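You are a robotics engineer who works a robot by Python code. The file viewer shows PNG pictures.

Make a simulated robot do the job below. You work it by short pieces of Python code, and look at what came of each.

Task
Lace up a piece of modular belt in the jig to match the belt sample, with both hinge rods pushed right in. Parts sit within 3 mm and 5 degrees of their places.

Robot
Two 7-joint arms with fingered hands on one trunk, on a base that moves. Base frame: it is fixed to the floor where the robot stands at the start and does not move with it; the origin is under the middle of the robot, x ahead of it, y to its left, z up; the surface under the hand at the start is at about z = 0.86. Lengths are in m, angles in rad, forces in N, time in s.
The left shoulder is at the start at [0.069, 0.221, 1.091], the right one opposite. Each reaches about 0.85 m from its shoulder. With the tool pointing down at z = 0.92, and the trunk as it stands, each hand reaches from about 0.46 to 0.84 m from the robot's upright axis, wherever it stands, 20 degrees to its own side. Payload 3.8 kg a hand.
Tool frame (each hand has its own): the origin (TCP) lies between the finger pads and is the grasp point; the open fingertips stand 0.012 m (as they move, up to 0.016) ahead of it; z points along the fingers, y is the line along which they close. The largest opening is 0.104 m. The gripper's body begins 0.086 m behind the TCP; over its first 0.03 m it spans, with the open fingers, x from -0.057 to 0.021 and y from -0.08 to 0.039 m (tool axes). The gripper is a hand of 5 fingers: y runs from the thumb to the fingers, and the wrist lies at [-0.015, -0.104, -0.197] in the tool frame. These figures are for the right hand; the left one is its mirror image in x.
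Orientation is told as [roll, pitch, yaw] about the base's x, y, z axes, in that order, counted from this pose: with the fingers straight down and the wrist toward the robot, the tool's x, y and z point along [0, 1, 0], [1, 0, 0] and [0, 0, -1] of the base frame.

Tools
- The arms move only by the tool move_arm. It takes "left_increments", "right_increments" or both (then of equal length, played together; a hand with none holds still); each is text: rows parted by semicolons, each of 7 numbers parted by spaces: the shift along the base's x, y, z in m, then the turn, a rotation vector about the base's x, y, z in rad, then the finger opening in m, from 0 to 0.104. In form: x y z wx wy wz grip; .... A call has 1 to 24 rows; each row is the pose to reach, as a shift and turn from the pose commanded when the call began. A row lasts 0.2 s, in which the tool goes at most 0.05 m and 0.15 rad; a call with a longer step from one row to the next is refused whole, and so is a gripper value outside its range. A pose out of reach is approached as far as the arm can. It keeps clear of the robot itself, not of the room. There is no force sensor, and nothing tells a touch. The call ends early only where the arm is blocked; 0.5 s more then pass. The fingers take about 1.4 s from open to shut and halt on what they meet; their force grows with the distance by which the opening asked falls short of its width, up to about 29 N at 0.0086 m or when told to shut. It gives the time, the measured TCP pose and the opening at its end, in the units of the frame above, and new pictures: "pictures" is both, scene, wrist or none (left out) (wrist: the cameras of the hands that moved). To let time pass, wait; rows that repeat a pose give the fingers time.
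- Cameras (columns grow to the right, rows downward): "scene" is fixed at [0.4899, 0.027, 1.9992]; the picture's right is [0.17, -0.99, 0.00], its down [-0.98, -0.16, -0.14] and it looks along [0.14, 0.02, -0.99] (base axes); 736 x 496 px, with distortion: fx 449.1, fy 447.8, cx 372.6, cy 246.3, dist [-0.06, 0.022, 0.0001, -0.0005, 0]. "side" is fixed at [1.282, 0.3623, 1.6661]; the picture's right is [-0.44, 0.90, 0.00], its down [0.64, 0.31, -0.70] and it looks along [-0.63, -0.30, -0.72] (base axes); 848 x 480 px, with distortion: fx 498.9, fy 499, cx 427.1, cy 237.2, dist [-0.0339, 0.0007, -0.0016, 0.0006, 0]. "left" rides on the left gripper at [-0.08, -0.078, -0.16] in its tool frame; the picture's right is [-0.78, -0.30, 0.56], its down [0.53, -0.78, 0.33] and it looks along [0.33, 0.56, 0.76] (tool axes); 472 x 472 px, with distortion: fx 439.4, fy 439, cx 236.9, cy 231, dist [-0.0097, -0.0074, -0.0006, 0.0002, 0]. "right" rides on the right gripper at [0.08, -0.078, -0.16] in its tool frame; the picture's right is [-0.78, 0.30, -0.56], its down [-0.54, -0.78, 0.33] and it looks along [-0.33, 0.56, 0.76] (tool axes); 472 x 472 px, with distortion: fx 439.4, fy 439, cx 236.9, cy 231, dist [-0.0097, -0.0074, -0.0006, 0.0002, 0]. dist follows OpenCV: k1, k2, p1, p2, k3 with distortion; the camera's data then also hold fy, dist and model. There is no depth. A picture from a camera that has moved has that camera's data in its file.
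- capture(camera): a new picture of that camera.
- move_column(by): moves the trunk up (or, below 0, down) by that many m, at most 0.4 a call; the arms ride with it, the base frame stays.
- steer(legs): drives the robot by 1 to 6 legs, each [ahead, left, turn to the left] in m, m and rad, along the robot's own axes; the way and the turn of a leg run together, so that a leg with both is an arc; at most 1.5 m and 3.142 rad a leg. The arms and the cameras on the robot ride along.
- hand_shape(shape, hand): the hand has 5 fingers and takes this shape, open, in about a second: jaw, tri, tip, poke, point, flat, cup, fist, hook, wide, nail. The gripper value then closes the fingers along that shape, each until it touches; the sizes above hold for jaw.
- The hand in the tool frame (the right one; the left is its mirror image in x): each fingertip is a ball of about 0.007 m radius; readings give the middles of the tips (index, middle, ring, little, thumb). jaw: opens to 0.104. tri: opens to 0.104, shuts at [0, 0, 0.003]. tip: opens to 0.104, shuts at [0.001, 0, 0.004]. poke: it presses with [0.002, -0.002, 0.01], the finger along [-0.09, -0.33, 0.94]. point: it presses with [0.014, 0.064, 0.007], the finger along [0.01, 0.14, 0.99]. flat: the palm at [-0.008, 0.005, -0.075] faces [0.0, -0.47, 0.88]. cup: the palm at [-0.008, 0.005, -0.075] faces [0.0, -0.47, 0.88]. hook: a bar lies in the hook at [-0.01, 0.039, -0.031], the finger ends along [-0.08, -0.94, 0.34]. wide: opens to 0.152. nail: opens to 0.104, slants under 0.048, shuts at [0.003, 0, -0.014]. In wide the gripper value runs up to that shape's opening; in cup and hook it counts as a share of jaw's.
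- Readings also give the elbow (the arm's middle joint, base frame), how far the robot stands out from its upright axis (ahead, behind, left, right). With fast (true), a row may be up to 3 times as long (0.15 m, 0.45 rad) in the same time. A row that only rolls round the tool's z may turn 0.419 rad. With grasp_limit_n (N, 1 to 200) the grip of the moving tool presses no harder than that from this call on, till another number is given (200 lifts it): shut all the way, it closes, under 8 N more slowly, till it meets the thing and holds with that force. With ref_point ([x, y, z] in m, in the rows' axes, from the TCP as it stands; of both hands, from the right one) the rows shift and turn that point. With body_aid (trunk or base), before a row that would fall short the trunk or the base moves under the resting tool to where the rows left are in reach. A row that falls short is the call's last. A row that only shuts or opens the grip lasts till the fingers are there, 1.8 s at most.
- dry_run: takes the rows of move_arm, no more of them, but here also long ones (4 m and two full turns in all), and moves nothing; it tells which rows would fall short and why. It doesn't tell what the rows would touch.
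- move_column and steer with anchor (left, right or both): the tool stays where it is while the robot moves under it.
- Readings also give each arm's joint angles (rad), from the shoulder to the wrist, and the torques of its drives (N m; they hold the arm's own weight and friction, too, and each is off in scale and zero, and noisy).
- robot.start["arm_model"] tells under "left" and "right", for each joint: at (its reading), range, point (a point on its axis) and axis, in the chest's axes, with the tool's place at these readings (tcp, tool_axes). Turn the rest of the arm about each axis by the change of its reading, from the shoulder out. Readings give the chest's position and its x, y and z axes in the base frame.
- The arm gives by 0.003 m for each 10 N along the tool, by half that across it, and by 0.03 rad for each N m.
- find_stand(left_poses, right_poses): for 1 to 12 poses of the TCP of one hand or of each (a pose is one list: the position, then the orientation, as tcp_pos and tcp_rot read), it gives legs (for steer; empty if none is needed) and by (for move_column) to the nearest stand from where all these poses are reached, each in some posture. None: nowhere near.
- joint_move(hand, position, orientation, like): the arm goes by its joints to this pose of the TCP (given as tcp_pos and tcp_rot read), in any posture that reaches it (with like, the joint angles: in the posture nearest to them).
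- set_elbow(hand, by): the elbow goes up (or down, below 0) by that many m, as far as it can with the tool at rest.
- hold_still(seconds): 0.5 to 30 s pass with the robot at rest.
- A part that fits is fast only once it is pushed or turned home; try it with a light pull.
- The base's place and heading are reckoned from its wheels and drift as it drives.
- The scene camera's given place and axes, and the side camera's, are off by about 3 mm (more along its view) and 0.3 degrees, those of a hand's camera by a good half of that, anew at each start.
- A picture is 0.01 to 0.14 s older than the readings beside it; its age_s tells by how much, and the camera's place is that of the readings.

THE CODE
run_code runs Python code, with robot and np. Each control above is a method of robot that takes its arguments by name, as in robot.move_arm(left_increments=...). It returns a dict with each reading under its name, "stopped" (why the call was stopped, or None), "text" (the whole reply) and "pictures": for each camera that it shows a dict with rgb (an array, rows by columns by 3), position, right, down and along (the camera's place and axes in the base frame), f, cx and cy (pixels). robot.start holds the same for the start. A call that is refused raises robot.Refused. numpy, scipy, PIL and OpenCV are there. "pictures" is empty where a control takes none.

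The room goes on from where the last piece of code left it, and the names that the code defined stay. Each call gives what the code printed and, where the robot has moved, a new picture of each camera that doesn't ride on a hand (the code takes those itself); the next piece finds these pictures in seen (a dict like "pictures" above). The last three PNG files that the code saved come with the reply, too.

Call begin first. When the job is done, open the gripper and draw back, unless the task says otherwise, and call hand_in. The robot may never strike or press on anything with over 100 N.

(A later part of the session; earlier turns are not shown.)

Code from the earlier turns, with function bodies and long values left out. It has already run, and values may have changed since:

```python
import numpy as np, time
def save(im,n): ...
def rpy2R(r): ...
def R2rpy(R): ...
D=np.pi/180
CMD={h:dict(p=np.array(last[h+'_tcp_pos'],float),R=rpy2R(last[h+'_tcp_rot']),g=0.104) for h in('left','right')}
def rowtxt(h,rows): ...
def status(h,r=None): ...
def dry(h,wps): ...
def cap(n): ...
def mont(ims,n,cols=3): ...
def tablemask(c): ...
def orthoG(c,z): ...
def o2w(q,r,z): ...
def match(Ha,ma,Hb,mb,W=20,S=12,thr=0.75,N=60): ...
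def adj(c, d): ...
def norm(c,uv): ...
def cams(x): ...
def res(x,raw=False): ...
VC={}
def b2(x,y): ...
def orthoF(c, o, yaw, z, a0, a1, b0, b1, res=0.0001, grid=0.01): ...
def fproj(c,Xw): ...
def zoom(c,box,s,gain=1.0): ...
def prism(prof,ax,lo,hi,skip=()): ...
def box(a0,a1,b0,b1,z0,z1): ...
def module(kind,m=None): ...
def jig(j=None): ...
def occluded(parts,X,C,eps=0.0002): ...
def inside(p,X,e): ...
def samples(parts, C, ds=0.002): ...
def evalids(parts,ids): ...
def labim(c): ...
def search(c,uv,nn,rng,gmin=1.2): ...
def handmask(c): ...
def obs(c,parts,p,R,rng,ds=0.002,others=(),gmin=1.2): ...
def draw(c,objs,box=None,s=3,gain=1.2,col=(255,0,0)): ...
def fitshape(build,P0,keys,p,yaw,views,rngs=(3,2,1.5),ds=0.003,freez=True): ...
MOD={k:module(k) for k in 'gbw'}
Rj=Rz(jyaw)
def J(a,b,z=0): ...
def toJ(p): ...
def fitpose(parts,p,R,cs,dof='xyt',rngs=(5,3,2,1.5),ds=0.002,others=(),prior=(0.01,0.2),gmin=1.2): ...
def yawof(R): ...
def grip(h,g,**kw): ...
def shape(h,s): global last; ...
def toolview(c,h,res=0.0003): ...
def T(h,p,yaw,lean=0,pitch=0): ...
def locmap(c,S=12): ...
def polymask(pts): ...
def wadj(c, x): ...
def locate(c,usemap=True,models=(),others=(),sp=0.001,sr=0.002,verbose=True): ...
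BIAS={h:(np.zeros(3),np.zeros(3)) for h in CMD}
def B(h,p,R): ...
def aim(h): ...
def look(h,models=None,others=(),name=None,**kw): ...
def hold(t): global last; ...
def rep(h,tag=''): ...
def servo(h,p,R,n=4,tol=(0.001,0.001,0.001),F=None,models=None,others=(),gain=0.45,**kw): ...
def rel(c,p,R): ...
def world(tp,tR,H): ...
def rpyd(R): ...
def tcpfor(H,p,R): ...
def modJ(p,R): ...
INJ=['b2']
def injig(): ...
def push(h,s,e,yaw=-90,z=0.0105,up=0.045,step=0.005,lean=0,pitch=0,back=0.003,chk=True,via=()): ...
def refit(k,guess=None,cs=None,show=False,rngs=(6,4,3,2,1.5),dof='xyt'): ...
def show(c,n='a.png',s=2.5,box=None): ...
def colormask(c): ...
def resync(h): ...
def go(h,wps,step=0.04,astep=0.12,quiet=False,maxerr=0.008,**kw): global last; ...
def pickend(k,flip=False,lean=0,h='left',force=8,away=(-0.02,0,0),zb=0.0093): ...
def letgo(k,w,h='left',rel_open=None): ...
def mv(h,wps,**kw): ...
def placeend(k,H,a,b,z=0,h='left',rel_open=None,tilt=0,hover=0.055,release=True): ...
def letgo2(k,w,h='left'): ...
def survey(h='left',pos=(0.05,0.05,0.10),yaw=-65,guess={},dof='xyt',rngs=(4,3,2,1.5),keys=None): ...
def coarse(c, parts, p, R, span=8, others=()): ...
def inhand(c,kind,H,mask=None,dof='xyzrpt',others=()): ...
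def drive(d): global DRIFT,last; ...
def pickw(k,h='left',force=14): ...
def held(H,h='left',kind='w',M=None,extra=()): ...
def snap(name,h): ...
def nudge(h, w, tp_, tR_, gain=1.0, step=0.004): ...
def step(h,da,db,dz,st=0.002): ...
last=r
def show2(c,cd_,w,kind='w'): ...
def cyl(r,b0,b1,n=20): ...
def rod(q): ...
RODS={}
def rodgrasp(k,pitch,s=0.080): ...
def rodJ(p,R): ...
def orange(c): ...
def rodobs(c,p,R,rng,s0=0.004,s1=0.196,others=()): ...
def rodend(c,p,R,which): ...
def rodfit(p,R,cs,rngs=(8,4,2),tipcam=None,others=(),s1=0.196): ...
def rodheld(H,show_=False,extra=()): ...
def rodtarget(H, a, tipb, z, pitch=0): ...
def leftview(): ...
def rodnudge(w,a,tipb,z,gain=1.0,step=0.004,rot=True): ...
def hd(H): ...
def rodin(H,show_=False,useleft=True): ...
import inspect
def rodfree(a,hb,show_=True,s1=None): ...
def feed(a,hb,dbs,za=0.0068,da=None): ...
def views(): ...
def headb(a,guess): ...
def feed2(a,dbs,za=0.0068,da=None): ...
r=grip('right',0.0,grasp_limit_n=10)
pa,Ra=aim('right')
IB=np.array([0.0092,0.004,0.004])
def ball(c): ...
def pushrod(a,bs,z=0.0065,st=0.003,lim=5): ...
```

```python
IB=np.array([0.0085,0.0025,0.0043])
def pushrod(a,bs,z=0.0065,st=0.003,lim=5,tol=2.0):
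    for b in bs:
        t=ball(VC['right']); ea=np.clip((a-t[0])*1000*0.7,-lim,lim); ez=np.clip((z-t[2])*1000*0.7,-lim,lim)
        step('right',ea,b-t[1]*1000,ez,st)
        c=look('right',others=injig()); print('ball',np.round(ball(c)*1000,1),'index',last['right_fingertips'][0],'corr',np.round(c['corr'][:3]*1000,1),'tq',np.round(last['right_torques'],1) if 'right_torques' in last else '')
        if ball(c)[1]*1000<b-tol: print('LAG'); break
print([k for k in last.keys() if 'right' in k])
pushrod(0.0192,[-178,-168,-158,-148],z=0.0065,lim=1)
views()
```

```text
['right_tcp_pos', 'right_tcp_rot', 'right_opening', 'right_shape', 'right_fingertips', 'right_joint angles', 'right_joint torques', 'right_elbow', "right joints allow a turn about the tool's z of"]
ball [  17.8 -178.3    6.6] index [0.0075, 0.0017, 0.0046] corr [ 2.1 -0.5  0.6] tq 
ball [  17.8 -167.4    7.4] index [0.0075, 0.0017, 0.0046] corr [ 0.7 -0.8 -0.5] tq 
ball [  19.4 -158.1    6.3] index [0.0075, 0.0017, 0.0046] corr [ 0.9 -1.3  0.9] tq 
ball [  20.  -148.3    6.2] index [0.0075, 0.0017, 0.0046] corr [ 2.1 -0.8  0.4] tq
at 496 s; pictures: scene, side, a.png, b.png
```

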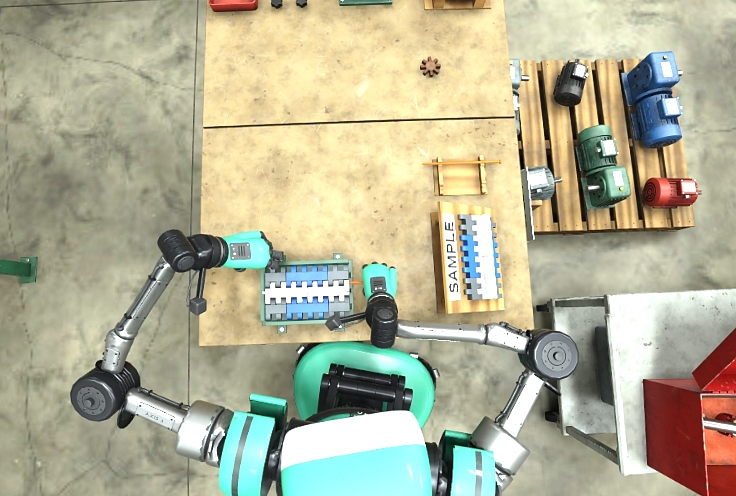

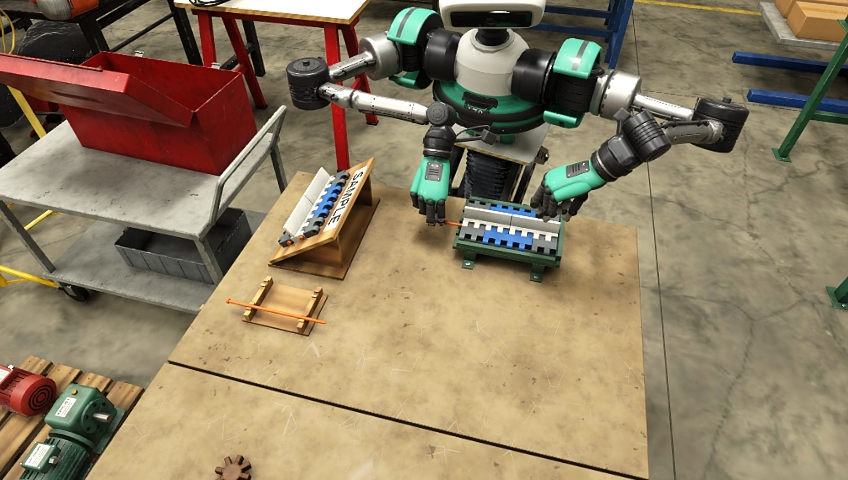

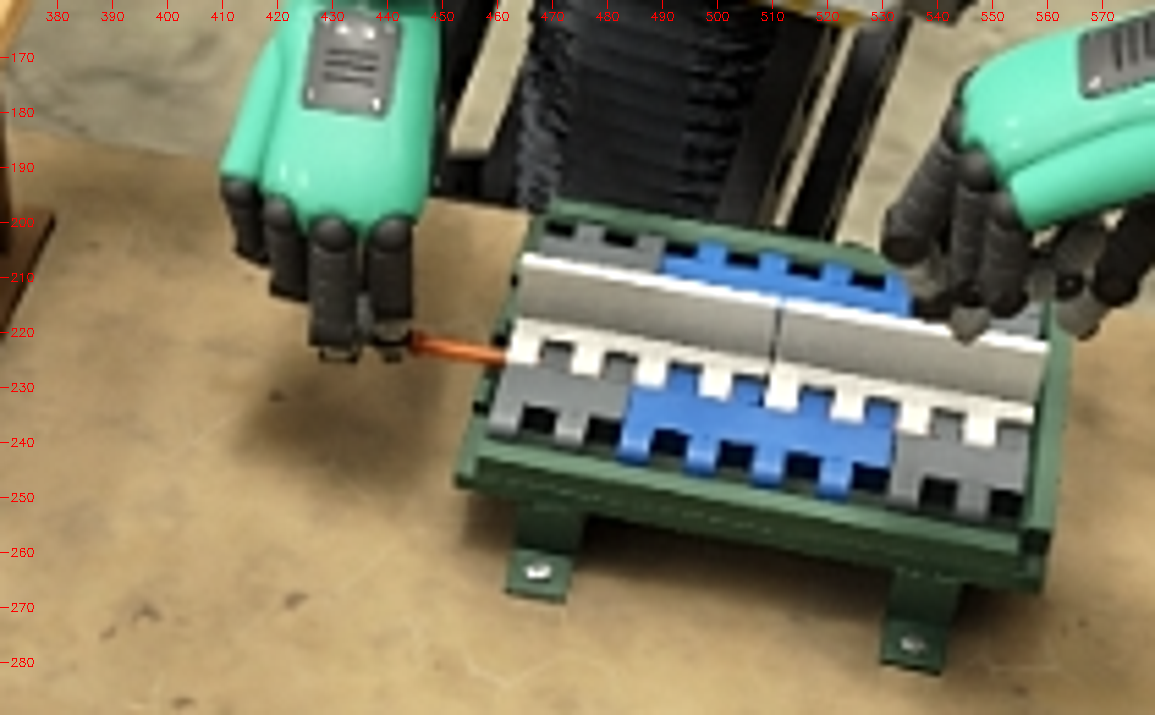

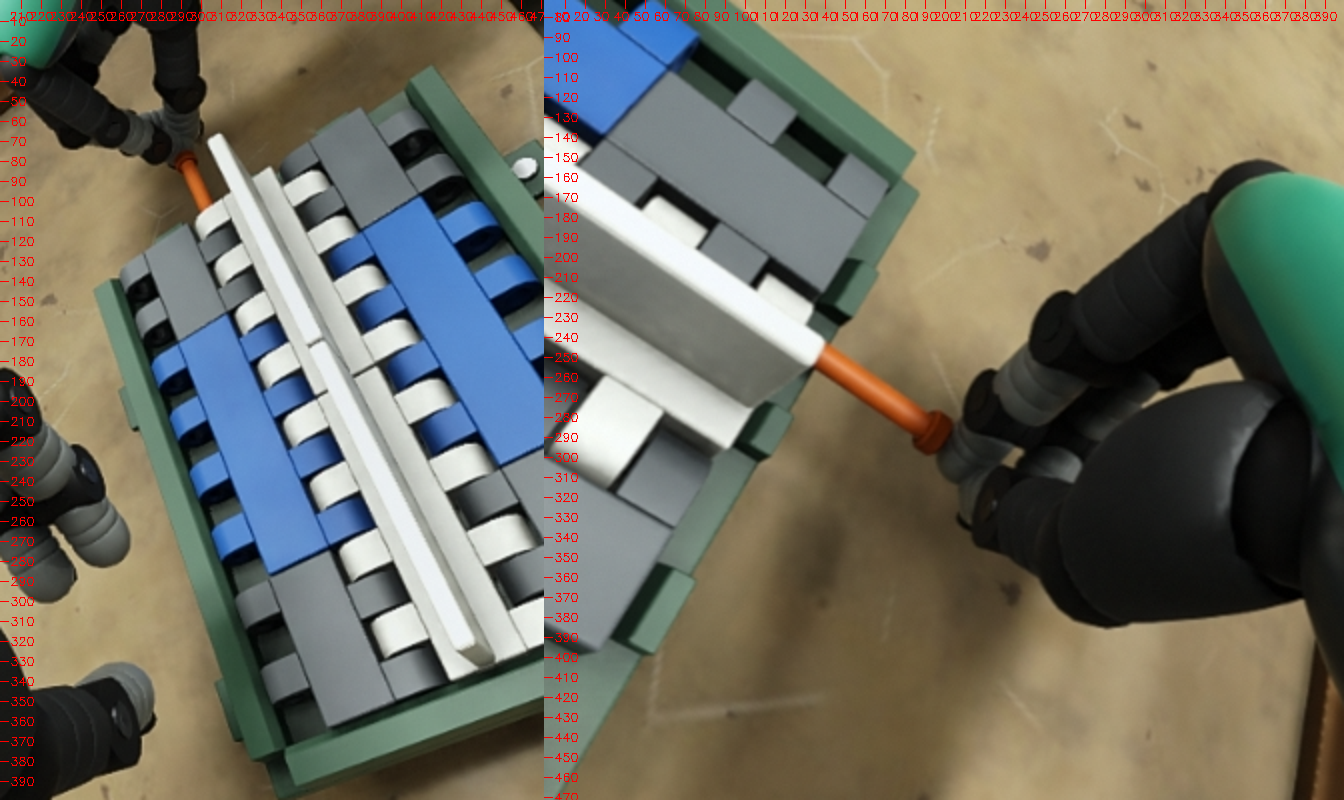

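```python
step('right',0,-6,0,0.004)
def leanto(ln,yaw=0):
    c=CMD['right']; pa,Ra=aim('right'); Rn=Rj@rpy2R([ln*D,0,yaw*D]); dR=Rn@Ra.T
    bw=c['p']+c['R']@IB; Rc=dR@c['R']
    go('right',[(bw-Rc@IB,Rc,None)],astep=0.06,quiet=True)
    cc=look('right',others=injig()); print('ball',np.round(ball(cc)*1000,1),'elbow',last['right_elbow'])
leanto(15,0)
pushrod(0.0192,[-150],z=0.007,lim=3)
pushrod(0.0192,[-140,-131,-122],z=0.0078,lim=1)
views()
```

```text
ball [  19.9 -154.4    6.2] elbow [0.4385, -0.3845, 1.0775]
ball [  19.6 -149.6    7.4] index [0.0075, 0.0017, 0.0046] corr [-0.  -1.5 -0.7] tq 
ball [  19.5 -140.8    6.7] index [0.0075, 0.0017, 0.0046] corr [ 0.7 -0.8 -0.5] tq 
ball [  19.  -131.     7.1] index [0.0075, 0.0017, 0.0046] corr [ 0.6 -1.1  0.4] tq 
ball [  18.  -122.     7.2] index [0.0075, 0.0017, 0.0046] corr [ 0.7  0.1 -0.6] tq
at 502 s; pictures: scene, side, a.png, b.png
```

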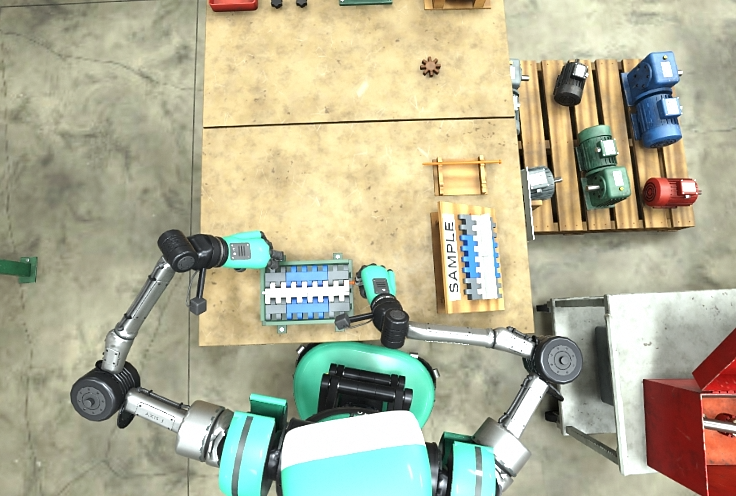

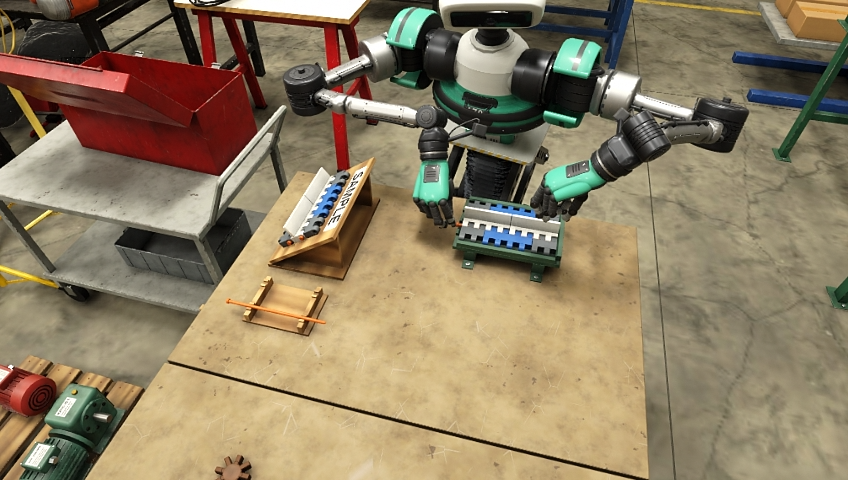

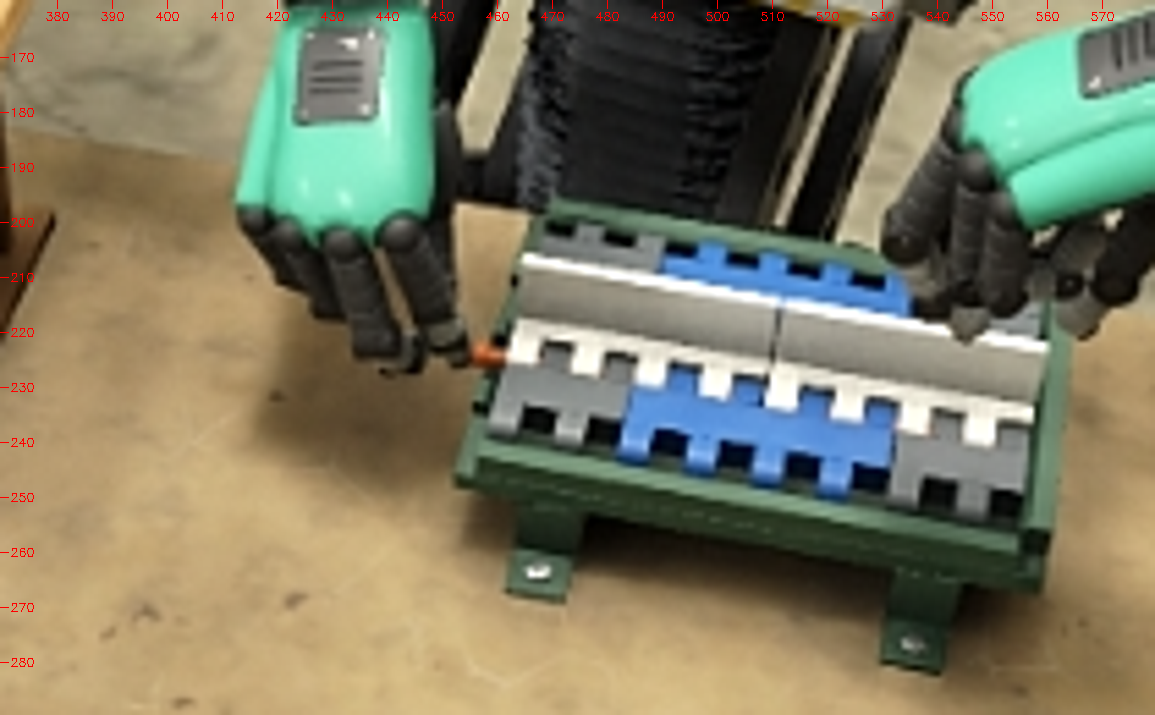

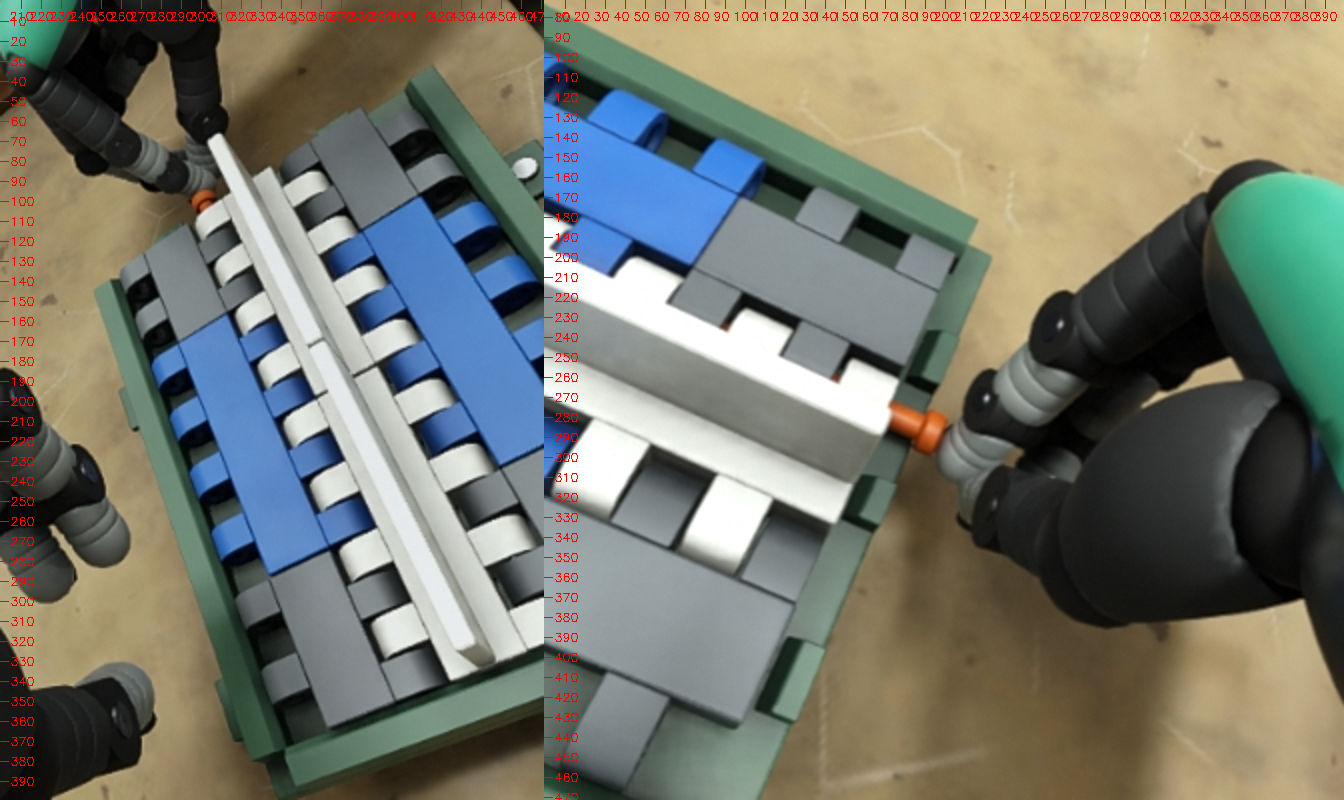

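```python
def pushrod(a,bs,z=0.0065,st=0.003,lim=5,tol=2.0):
    for b in bs:
        t=ball(VC['right']); ea=np.clip((a-t[0])*1000*0.7,-lim,lim); ez=np.clip((z-t[2])*1000*0.7,-lim,lim)
        step('right',ea,b-t[1]*1000,ez,st)
        c=look('right',others=injig()); print('ball',np.round(ball(c)*1000,1),'cmd',np.round(toJ(CMD['right']['p']+CMD['right']['R']@IB)*1000,1),'index',last['right_fingertips'][0],'tq',np.round(last['right_joint torques'],1))
        if ball(c)[1]*1000<b-tol: print('LAG'); break
pushrod(0.0192,[-118,-115,-112.5],z=0.0082,lim=1,st=0.002,tol=1.5)
def views2():
    cl=leftview(); cr=look('right',others=injig()); cd_=snap('d','side')
    save(zoom(cd_,(420,180,580,280),7),'a.png')
    save(np.hstack([zoom(cl,(200,0,472,400),2),zoom(cr,(100,180,300,380),4)]),'b.png')
views2()
```

```text
ball [  20.1 -117.8    8.4] cmd [  19.4 -116.2    8.5] index [0.0075, 0.0017, 0.0046] tq [12.3  0.5  6.3  0.3 -1.  -0.3 -0.2]
ball [  19.4 -114.     8.8] cmd [  18.8 -113.4    8.4] index [0.0075, 0.0017, 0.0046] tq [12.1  0.5  6.1  0.2 -1.1 -0.2 -0. ]
ball [  19.7 -113.1    8.2] cmd [  18.7 -111.9    8. ] index [0.0075, 0.0017, 0.0046] tq [12.  -0.1  5.8  0.1 -1.1 -0.2 -0.1]
at 504 s; pictures: scene, side, a.png, b.png
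```

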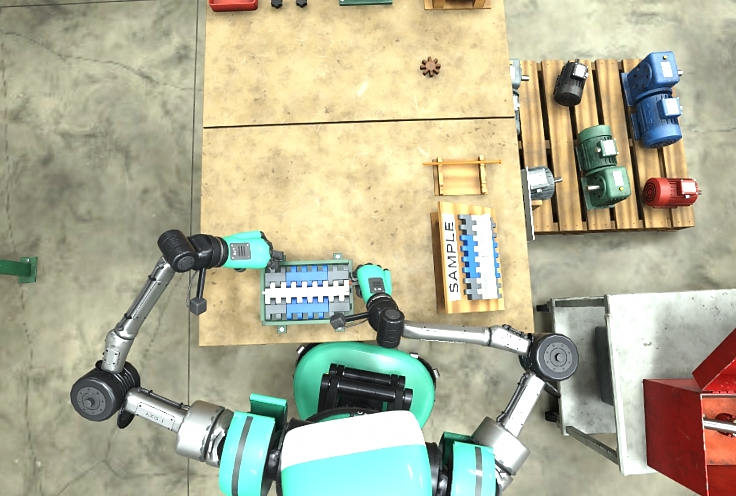

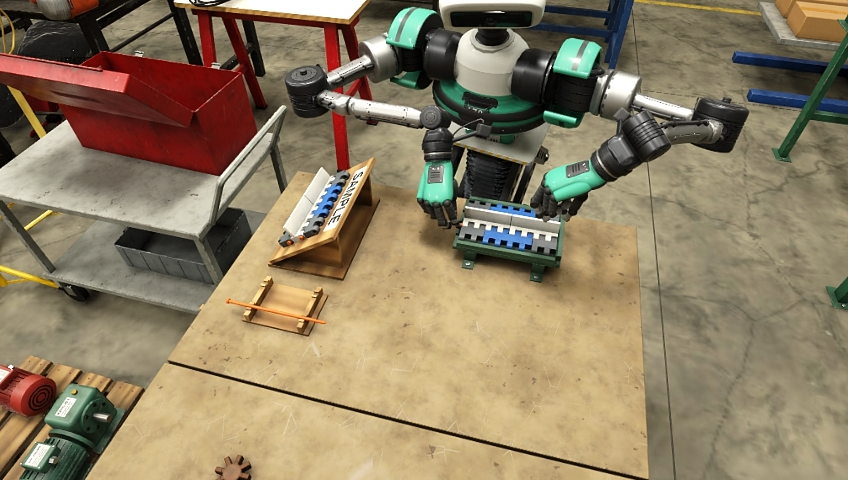

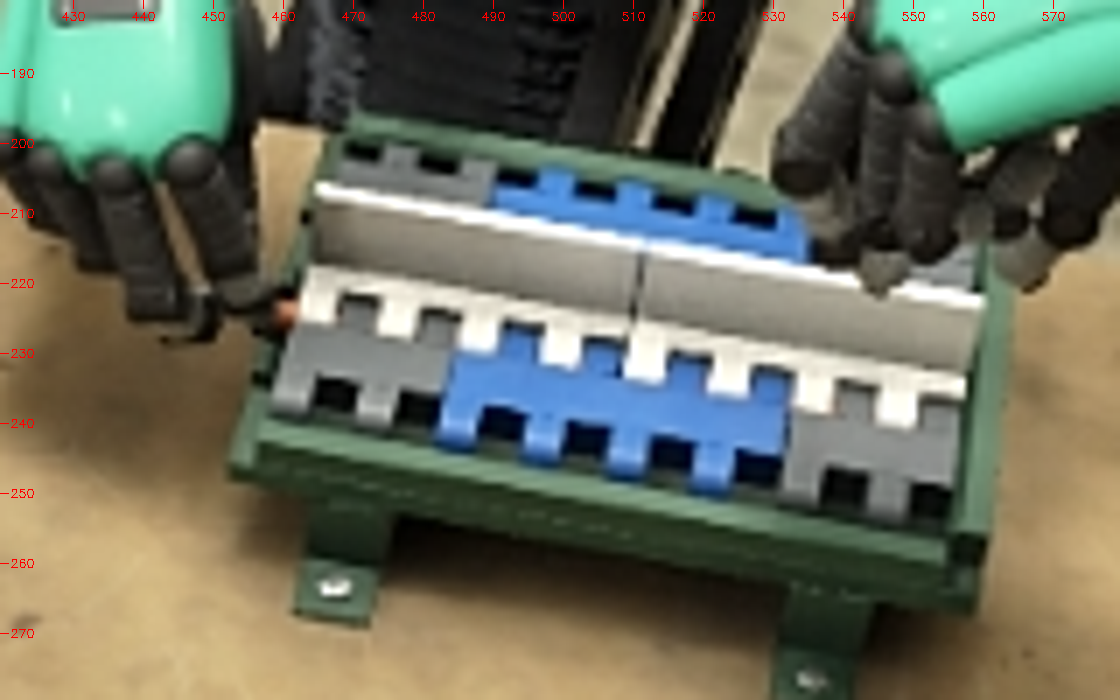

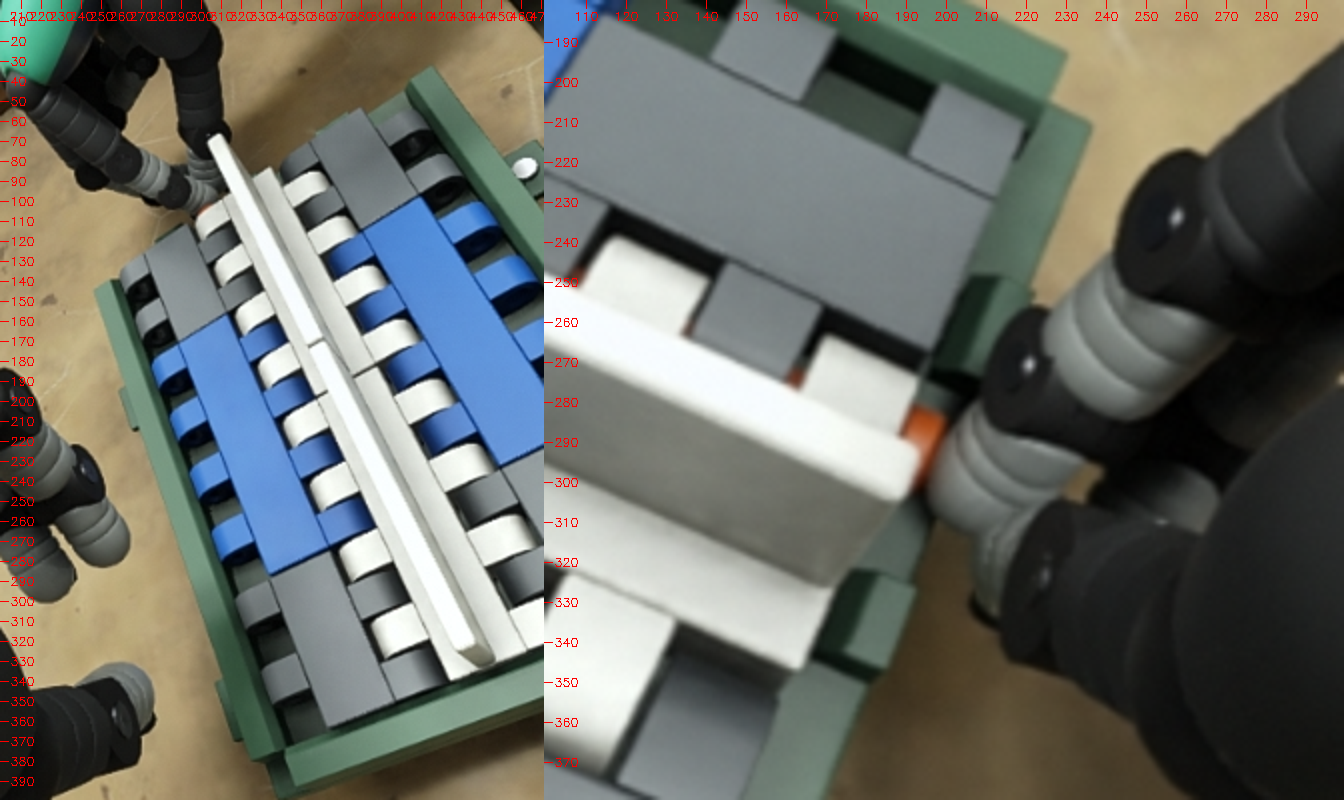

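```python
def armforce(h,r0,r1):
    am=robot.start['arm_model'][h]; return np.round(np.array(r1[h+'_joint torques'])-np.array(r0[h+'_joint torques']),2)
r0=last
for i in range(3):
    step('right',0,1.5,0,0.0015)
    c=look('right',others=injig()); print('ball',np.round(ball(c)*1000,1),'cmd',np.round(toJ(CMD['right']['p']+CMD['right']['R']@IB)*1000,1),'index',last['right_fingertips'][0],'dtq',armforce('right',r0,last))
    if toJ(CMD['right']['p']+CMD['right']['R']@IB)[1]-ball(c)[1]>0.0035: break
views2()
```

```text
ball [  19.9 -112.2    8.7] cmd [  18.7 -110.4    8. ] index [0.0075, 0.0017, 0.0046] dtq [ 0.87  0.04  0.66  0.11  0.11  0.   -0.05]
ball [  19.7 -111.6    8.5] cmd [  18.7 -108.9    8. ] index [0.0075, 0.0017, 0.0046] dtq [ 0.31 -0.57  0.81  0.48  0.22 -0.58  0.05]
ball [  19.7 -111.5    8.5] cmd [  18.7 -107.4    8. ] index [0.0075, 0.0017, 0.0046] dtq [-0.42 -1.82  0.45  1.28  0.4  -0.94  0.08]
at 506 s; pictures: scene, side, a.png, b.png
```

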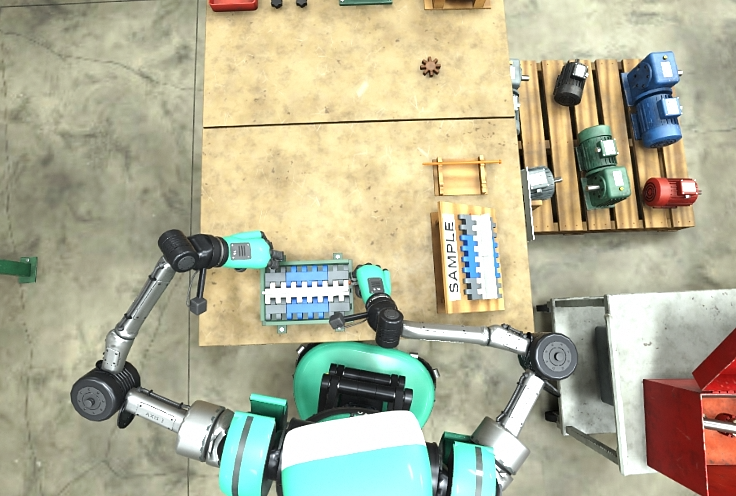

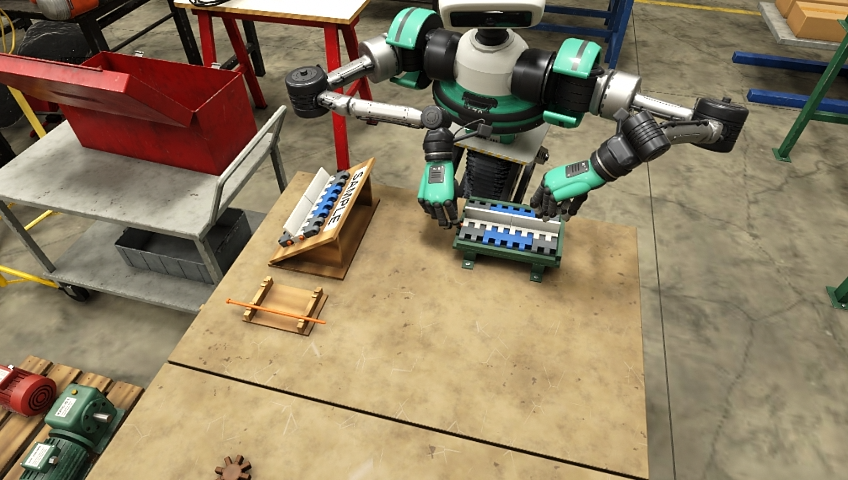

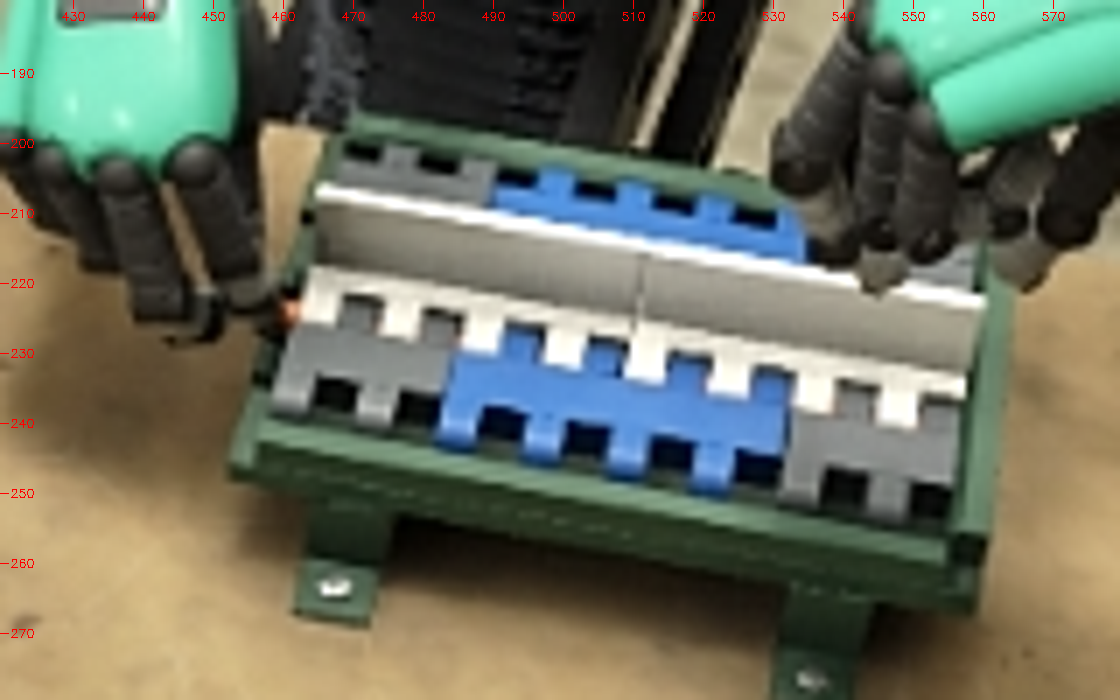

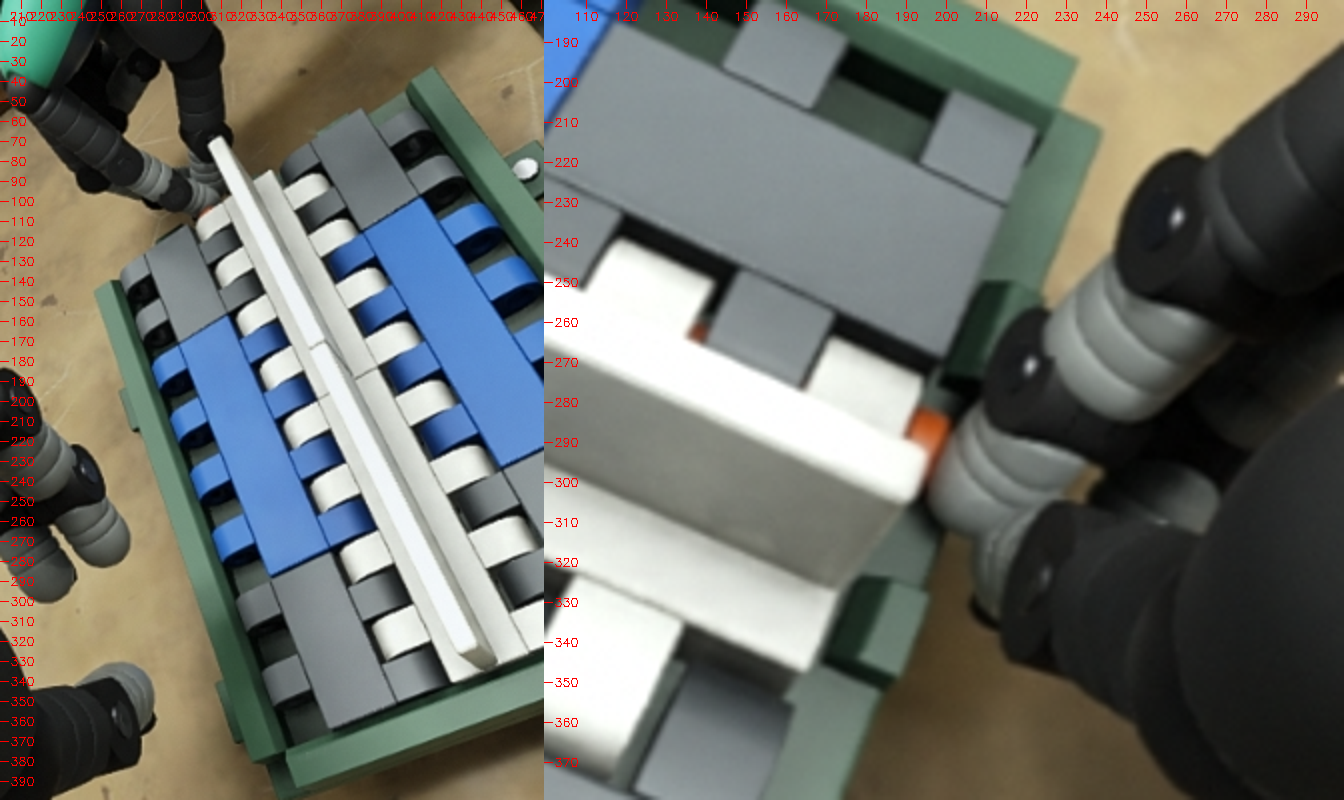

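```python
for i in range(2):
    step('right',0,1.5,0,0.0015)
    c=look('right',others=injig()); print('ball',np.round(ball(c)*1000,1),'cmd',np.round(toJ(CMD['right']['p']+CMD['right']['R']@IB)*1000,1),'index',last['right_fingertips'][0],'dtq',armforce('right',r0,last))
save(zoom(c,(100,180,300,380),4),'c.png')
step('right',0,-12,0,0.003)
step('right',0,-25,0,0.01)
cl=leftview(); cr=look('right',others=injig()); cd_=snap('d','side')
save(zoom(cd_,(420,180,580,280),7),'a.png')
save(np.hstack([zoom(cl,(200,0,472,400),2),zoom(cr,(30,150,230,350),4)]),'b.png')
```

```text
ball [  19.8 -111.2    8.4] cmd [  18.7 -105.9    8. ] index [0.0085, 0.0019, 0.0032] dtq [ 0.17 -2.37  0.88  1.56  0.44 -1.4   0.13]
ball [  20.2 -110.9    8.2] cmd [  18.7 -104.4    8. ] index [0.0084, 0.0014, 0.0034] dtq [-0.27 -4.35  0.67  3.21  0.81 -2.32  0.32]
at 509 s; pictures: scene, side, c.png, a.png, b.png
```

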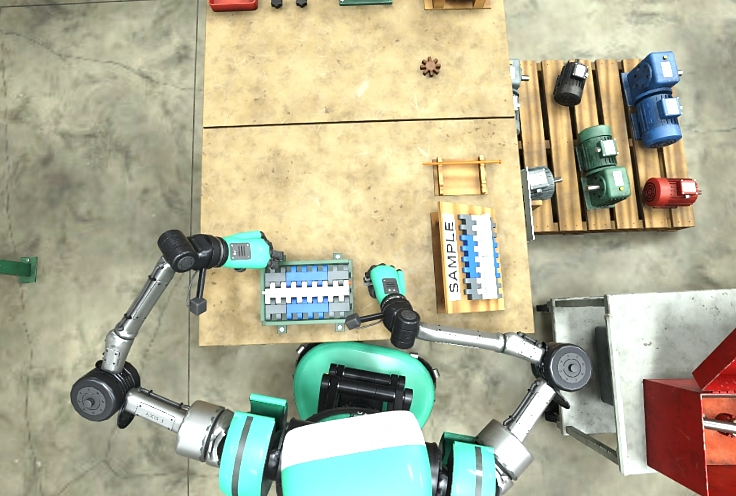

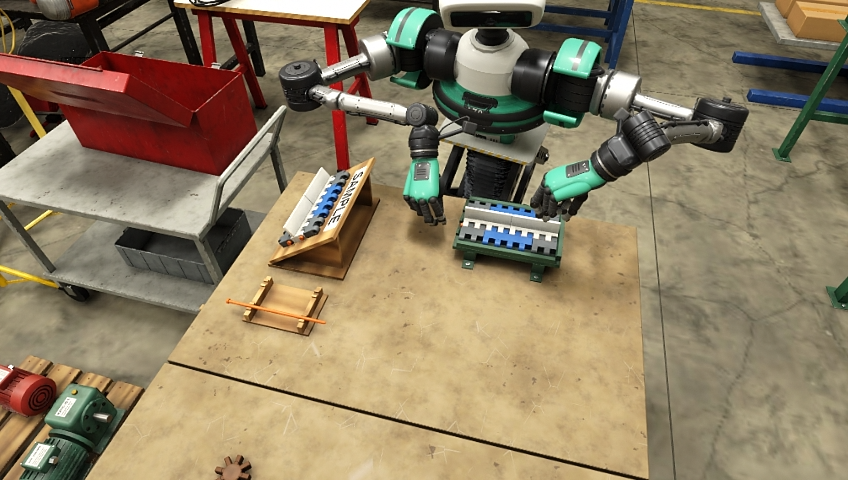

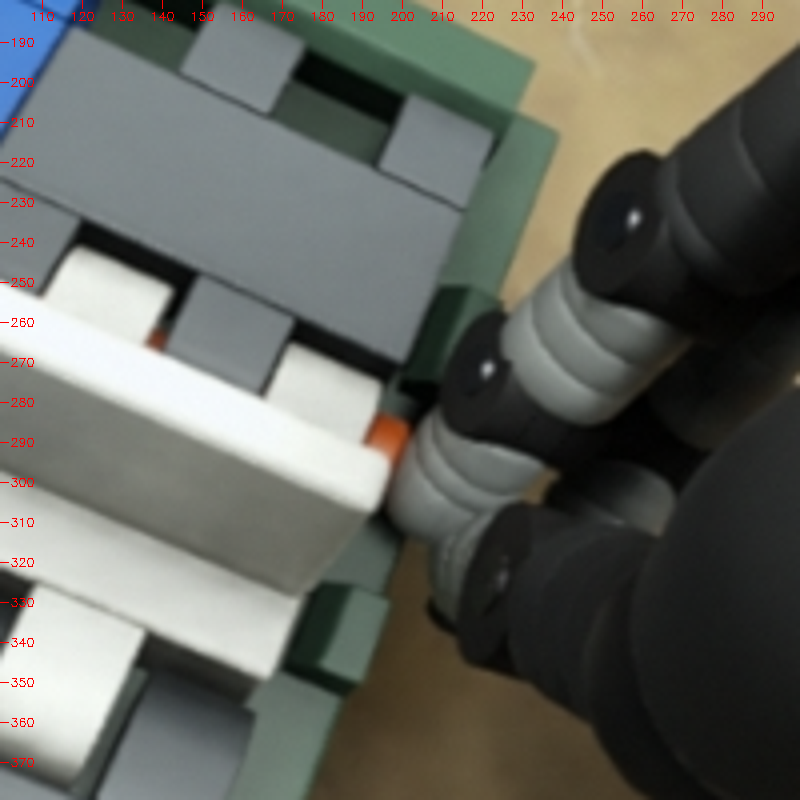

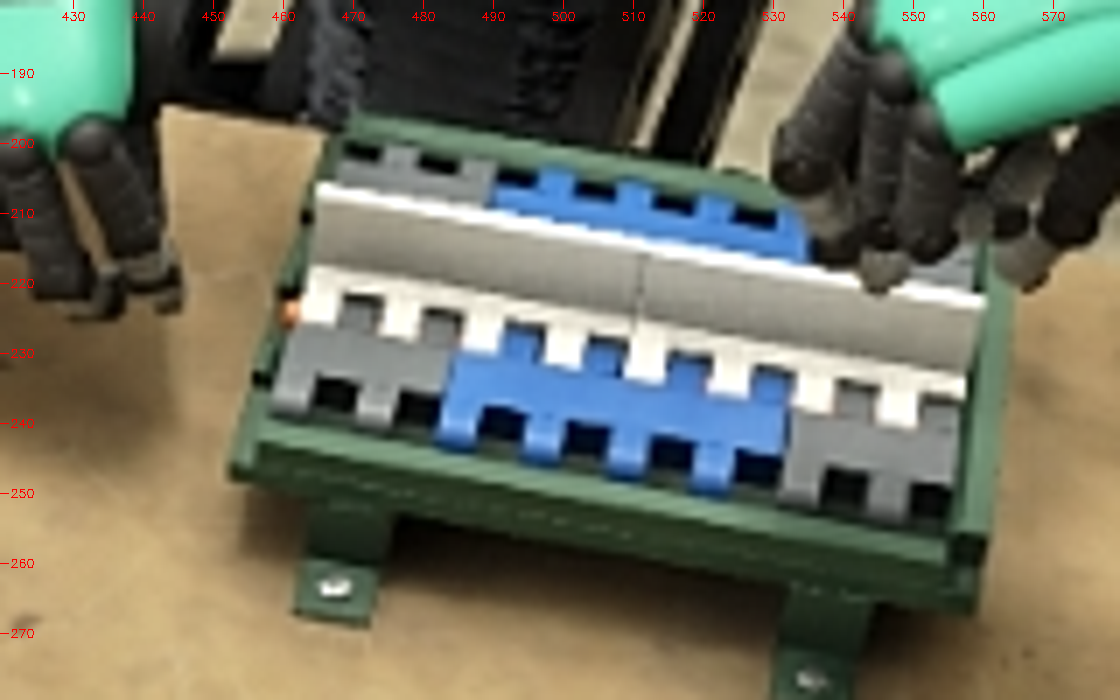

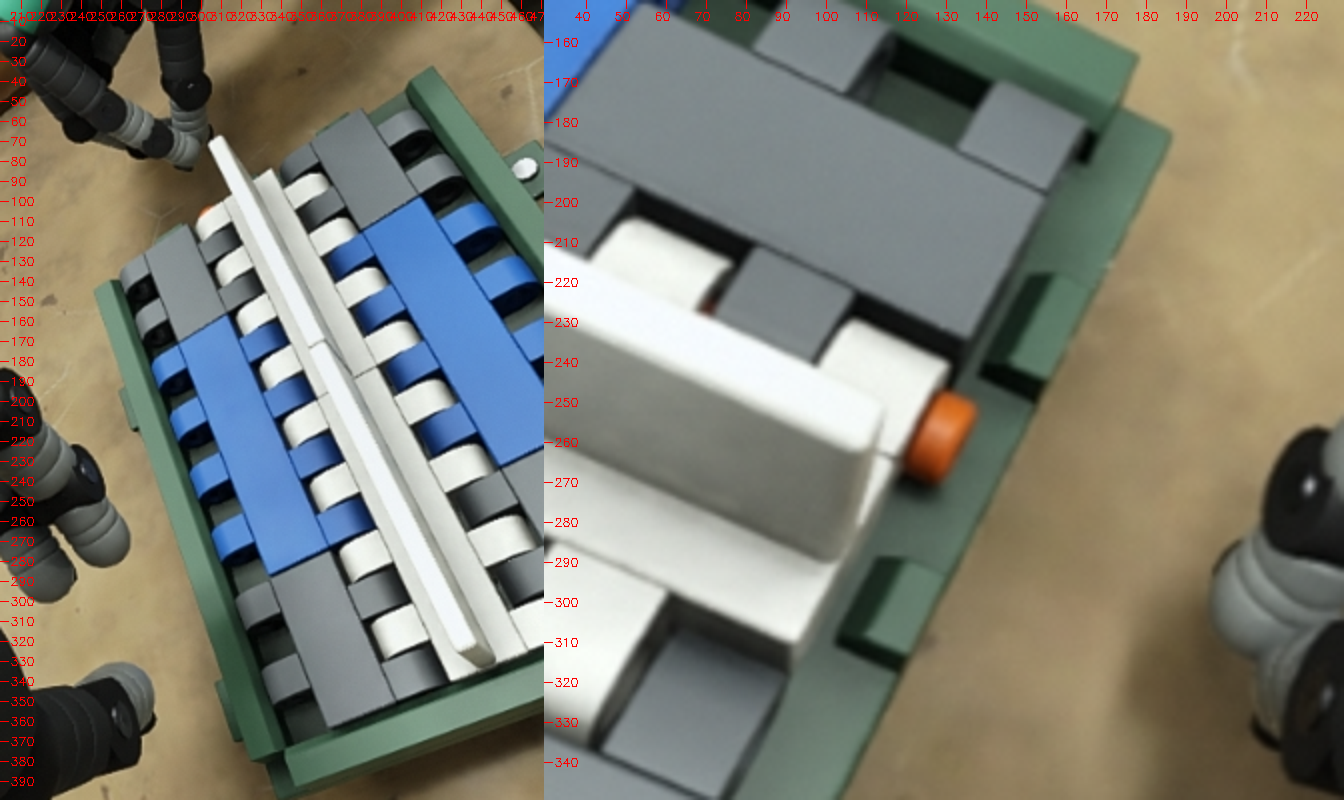

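```python
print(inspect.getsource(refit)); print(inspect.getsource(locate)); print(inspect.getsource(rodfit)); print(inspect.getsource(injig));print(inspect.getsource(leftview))
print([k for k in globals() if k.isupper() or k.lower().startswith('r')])
print(INJ, {k:np.round(toJ(v[0])*1000,1) for k,v in RODS.items()})
print(BIAS)
```

```text
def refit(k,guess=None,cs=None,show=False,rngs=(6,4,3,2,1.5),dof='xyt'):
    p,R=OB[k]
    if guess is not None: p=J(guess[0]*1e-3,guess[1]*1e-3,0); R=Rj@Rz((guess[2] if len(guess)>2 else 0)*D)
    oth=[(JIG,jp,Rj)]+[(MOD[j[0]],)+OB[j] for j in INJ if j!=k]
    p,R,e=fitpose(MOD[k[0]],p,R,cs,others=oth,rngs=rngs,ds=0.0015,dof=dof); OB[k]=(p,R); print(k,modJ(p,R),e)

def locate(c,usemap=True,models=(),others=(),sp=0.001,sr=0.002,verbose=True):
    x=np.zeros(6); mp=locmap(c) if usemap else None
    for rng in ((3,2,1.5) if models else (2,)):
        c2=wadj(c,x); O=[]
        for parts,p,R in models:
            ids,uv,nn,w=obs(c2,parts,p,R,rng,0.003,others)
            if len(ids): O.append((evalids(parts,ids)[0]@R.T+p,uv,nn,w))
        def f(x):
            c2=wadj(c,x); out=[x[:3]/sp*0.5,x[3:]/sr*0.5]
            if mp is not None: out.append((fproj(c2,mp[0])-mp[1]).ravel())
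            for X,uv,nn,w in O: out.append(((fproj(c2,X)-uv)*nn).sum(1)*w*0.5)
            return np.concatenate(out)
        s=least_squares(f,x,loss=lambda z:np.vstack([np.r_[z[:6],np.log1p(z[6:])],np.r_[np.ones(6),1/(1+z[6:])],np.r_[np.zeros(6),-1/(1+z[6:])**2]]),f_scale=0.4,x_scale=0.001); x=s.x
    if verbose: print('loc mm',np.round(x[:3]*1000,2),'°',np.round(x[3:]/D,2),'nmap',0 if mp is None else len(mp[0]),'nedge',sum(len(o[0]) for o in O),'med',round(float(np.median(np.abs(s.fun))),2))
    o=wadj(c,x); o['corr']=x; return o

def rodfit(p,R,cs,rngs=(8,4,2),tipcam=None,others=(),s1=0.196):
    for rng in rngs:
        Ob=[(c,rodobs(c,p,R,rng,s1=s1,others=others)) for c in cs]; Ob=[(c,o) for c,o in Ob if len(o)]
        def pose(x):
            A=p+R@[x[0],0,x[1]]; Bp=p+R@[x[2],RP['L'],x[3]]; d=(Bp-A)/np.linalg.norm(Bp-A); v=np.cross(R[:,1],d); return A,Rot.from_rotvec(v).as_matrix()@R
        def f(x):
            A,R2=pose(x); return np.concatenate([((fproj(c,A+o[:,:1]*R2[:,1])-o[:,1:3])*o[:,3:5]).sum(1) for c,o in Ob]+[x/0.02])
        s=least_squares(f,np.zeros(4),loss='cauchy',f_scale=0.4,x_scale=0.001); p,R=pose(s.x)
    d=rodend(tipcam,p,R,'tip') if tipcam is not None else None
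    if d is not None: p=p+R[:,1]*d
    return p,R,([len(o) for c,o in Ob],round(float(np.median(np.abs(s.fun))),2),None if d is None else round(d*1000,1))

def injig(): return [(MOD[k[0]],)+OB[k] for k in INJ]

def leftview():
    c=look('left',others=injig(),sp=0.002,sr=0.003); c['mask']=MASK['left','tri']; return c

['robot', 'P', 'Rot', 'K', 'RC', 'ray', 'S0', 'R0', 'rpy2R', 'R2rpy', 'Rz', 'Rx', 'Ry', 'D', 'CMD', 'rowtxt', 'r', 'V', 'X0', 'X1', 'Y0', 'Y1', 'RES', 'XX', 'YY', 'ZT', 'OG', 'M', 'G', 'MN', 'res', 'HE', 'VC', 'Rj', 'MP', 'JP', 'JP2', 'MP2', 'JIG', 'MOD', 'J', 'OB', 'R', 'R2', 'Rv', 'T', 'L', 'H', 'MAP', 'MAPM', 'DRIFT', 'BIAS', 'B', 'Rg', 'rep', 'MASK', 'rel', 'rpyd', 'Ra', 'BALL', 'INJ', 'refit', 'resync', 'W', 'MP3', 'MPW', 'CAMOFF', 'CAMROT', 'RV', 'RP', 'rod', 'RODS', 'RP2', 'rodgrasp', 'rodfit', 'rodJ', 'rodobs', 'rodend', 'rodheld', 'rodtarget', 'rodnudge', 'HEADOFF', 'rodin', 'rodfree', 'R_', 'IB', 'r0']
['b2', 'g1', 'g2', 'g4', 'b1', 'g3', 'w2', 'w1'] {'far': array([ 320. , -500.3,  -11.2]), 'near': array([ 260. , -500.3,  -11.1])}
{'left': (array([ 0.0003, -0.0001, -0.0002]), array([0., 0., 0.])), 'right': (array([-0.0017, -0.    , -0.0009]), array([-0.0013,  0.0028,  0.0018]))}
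at 509 s; pictures: none, as the robot has not moved
```

```python
cr=VC['right']; cl=VC['left']
for k in ['w1','w2','g4','g3']: refit(k,cs=[cr,cl,VC['d']],rngs=(3,2,1.5))
pg,Rg=rodgrasp('far',-3)
print(dry('right',[(pg+[0,0,0.12],Rg,None),(pg,Rg,None)]).split('\n')[0])
pa,Ra=aim('right')
mv('right',[(pa+[0,0,0.10],None,0.022),(J(0.22,-0.17,0.13),Rg,None)])
print(last['right_elbow'])
mv('right',[(pg+[0,0,0.12],Rg,None)])
print(last['right_elbow'])
c=look('right',models=[]); print(np.round((c['tp']-pg)*1000,1),np.round(c['corr']*1000,1))
save(draw(c,[(MOD['r'],)+RODS['far']],(0,0,472,472),s=2),'a.png')
```

```text
w1 a -0.1 b -50.2 z 0.0 rpy [0.   0.   0.18] (0.25, 1213, 0.82)
w2 a 0.2 b 51.2 z 0.0 rpy [0.   0.   0.09] (0.22, 1055, 0.86)
g4 a 38.4 b -75.4 z 0.0 rpy [ 0.    0.   -0.06] (0.28, 617, 0.7)
g3 a -38.5 b -76.0 z 0.0 rpy [0.   0.   0.61] (0.34, 455, 0.63)
every row is in reach
right p [0.7562 0.0658 1.0285] rpy° [ 0.1 -2.6 11.9] err mm [-1.7  3.1  0.7] ° [ 0.04  0.26 -0.03] open 0.0231 q [1.936, 0.185, -1.431, 1.283, -2.0, 1.344, -2.229] t 511.1
[0.4799, -0.2472, 1.1503]
right p [ 0.8985 -0.1197  1.0089] rpy° [ 0.1 -2.8 11.9] err mm [-0.7  1.1 -0.6] ° [ 0.13  0.11 -0.09] open 0.0231 q [1.874, 0.215, -1.361, 0.621, -1.836, 1.107, -2.932] t 512.8
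[0.4842, -0.256, 1.1327]
[ -1.7   0.4 118.4] [ 0.2 -0.8  0.1  0.4 -0.8 -2.2]
at 513 s; pictures: scene, side, a.png
```

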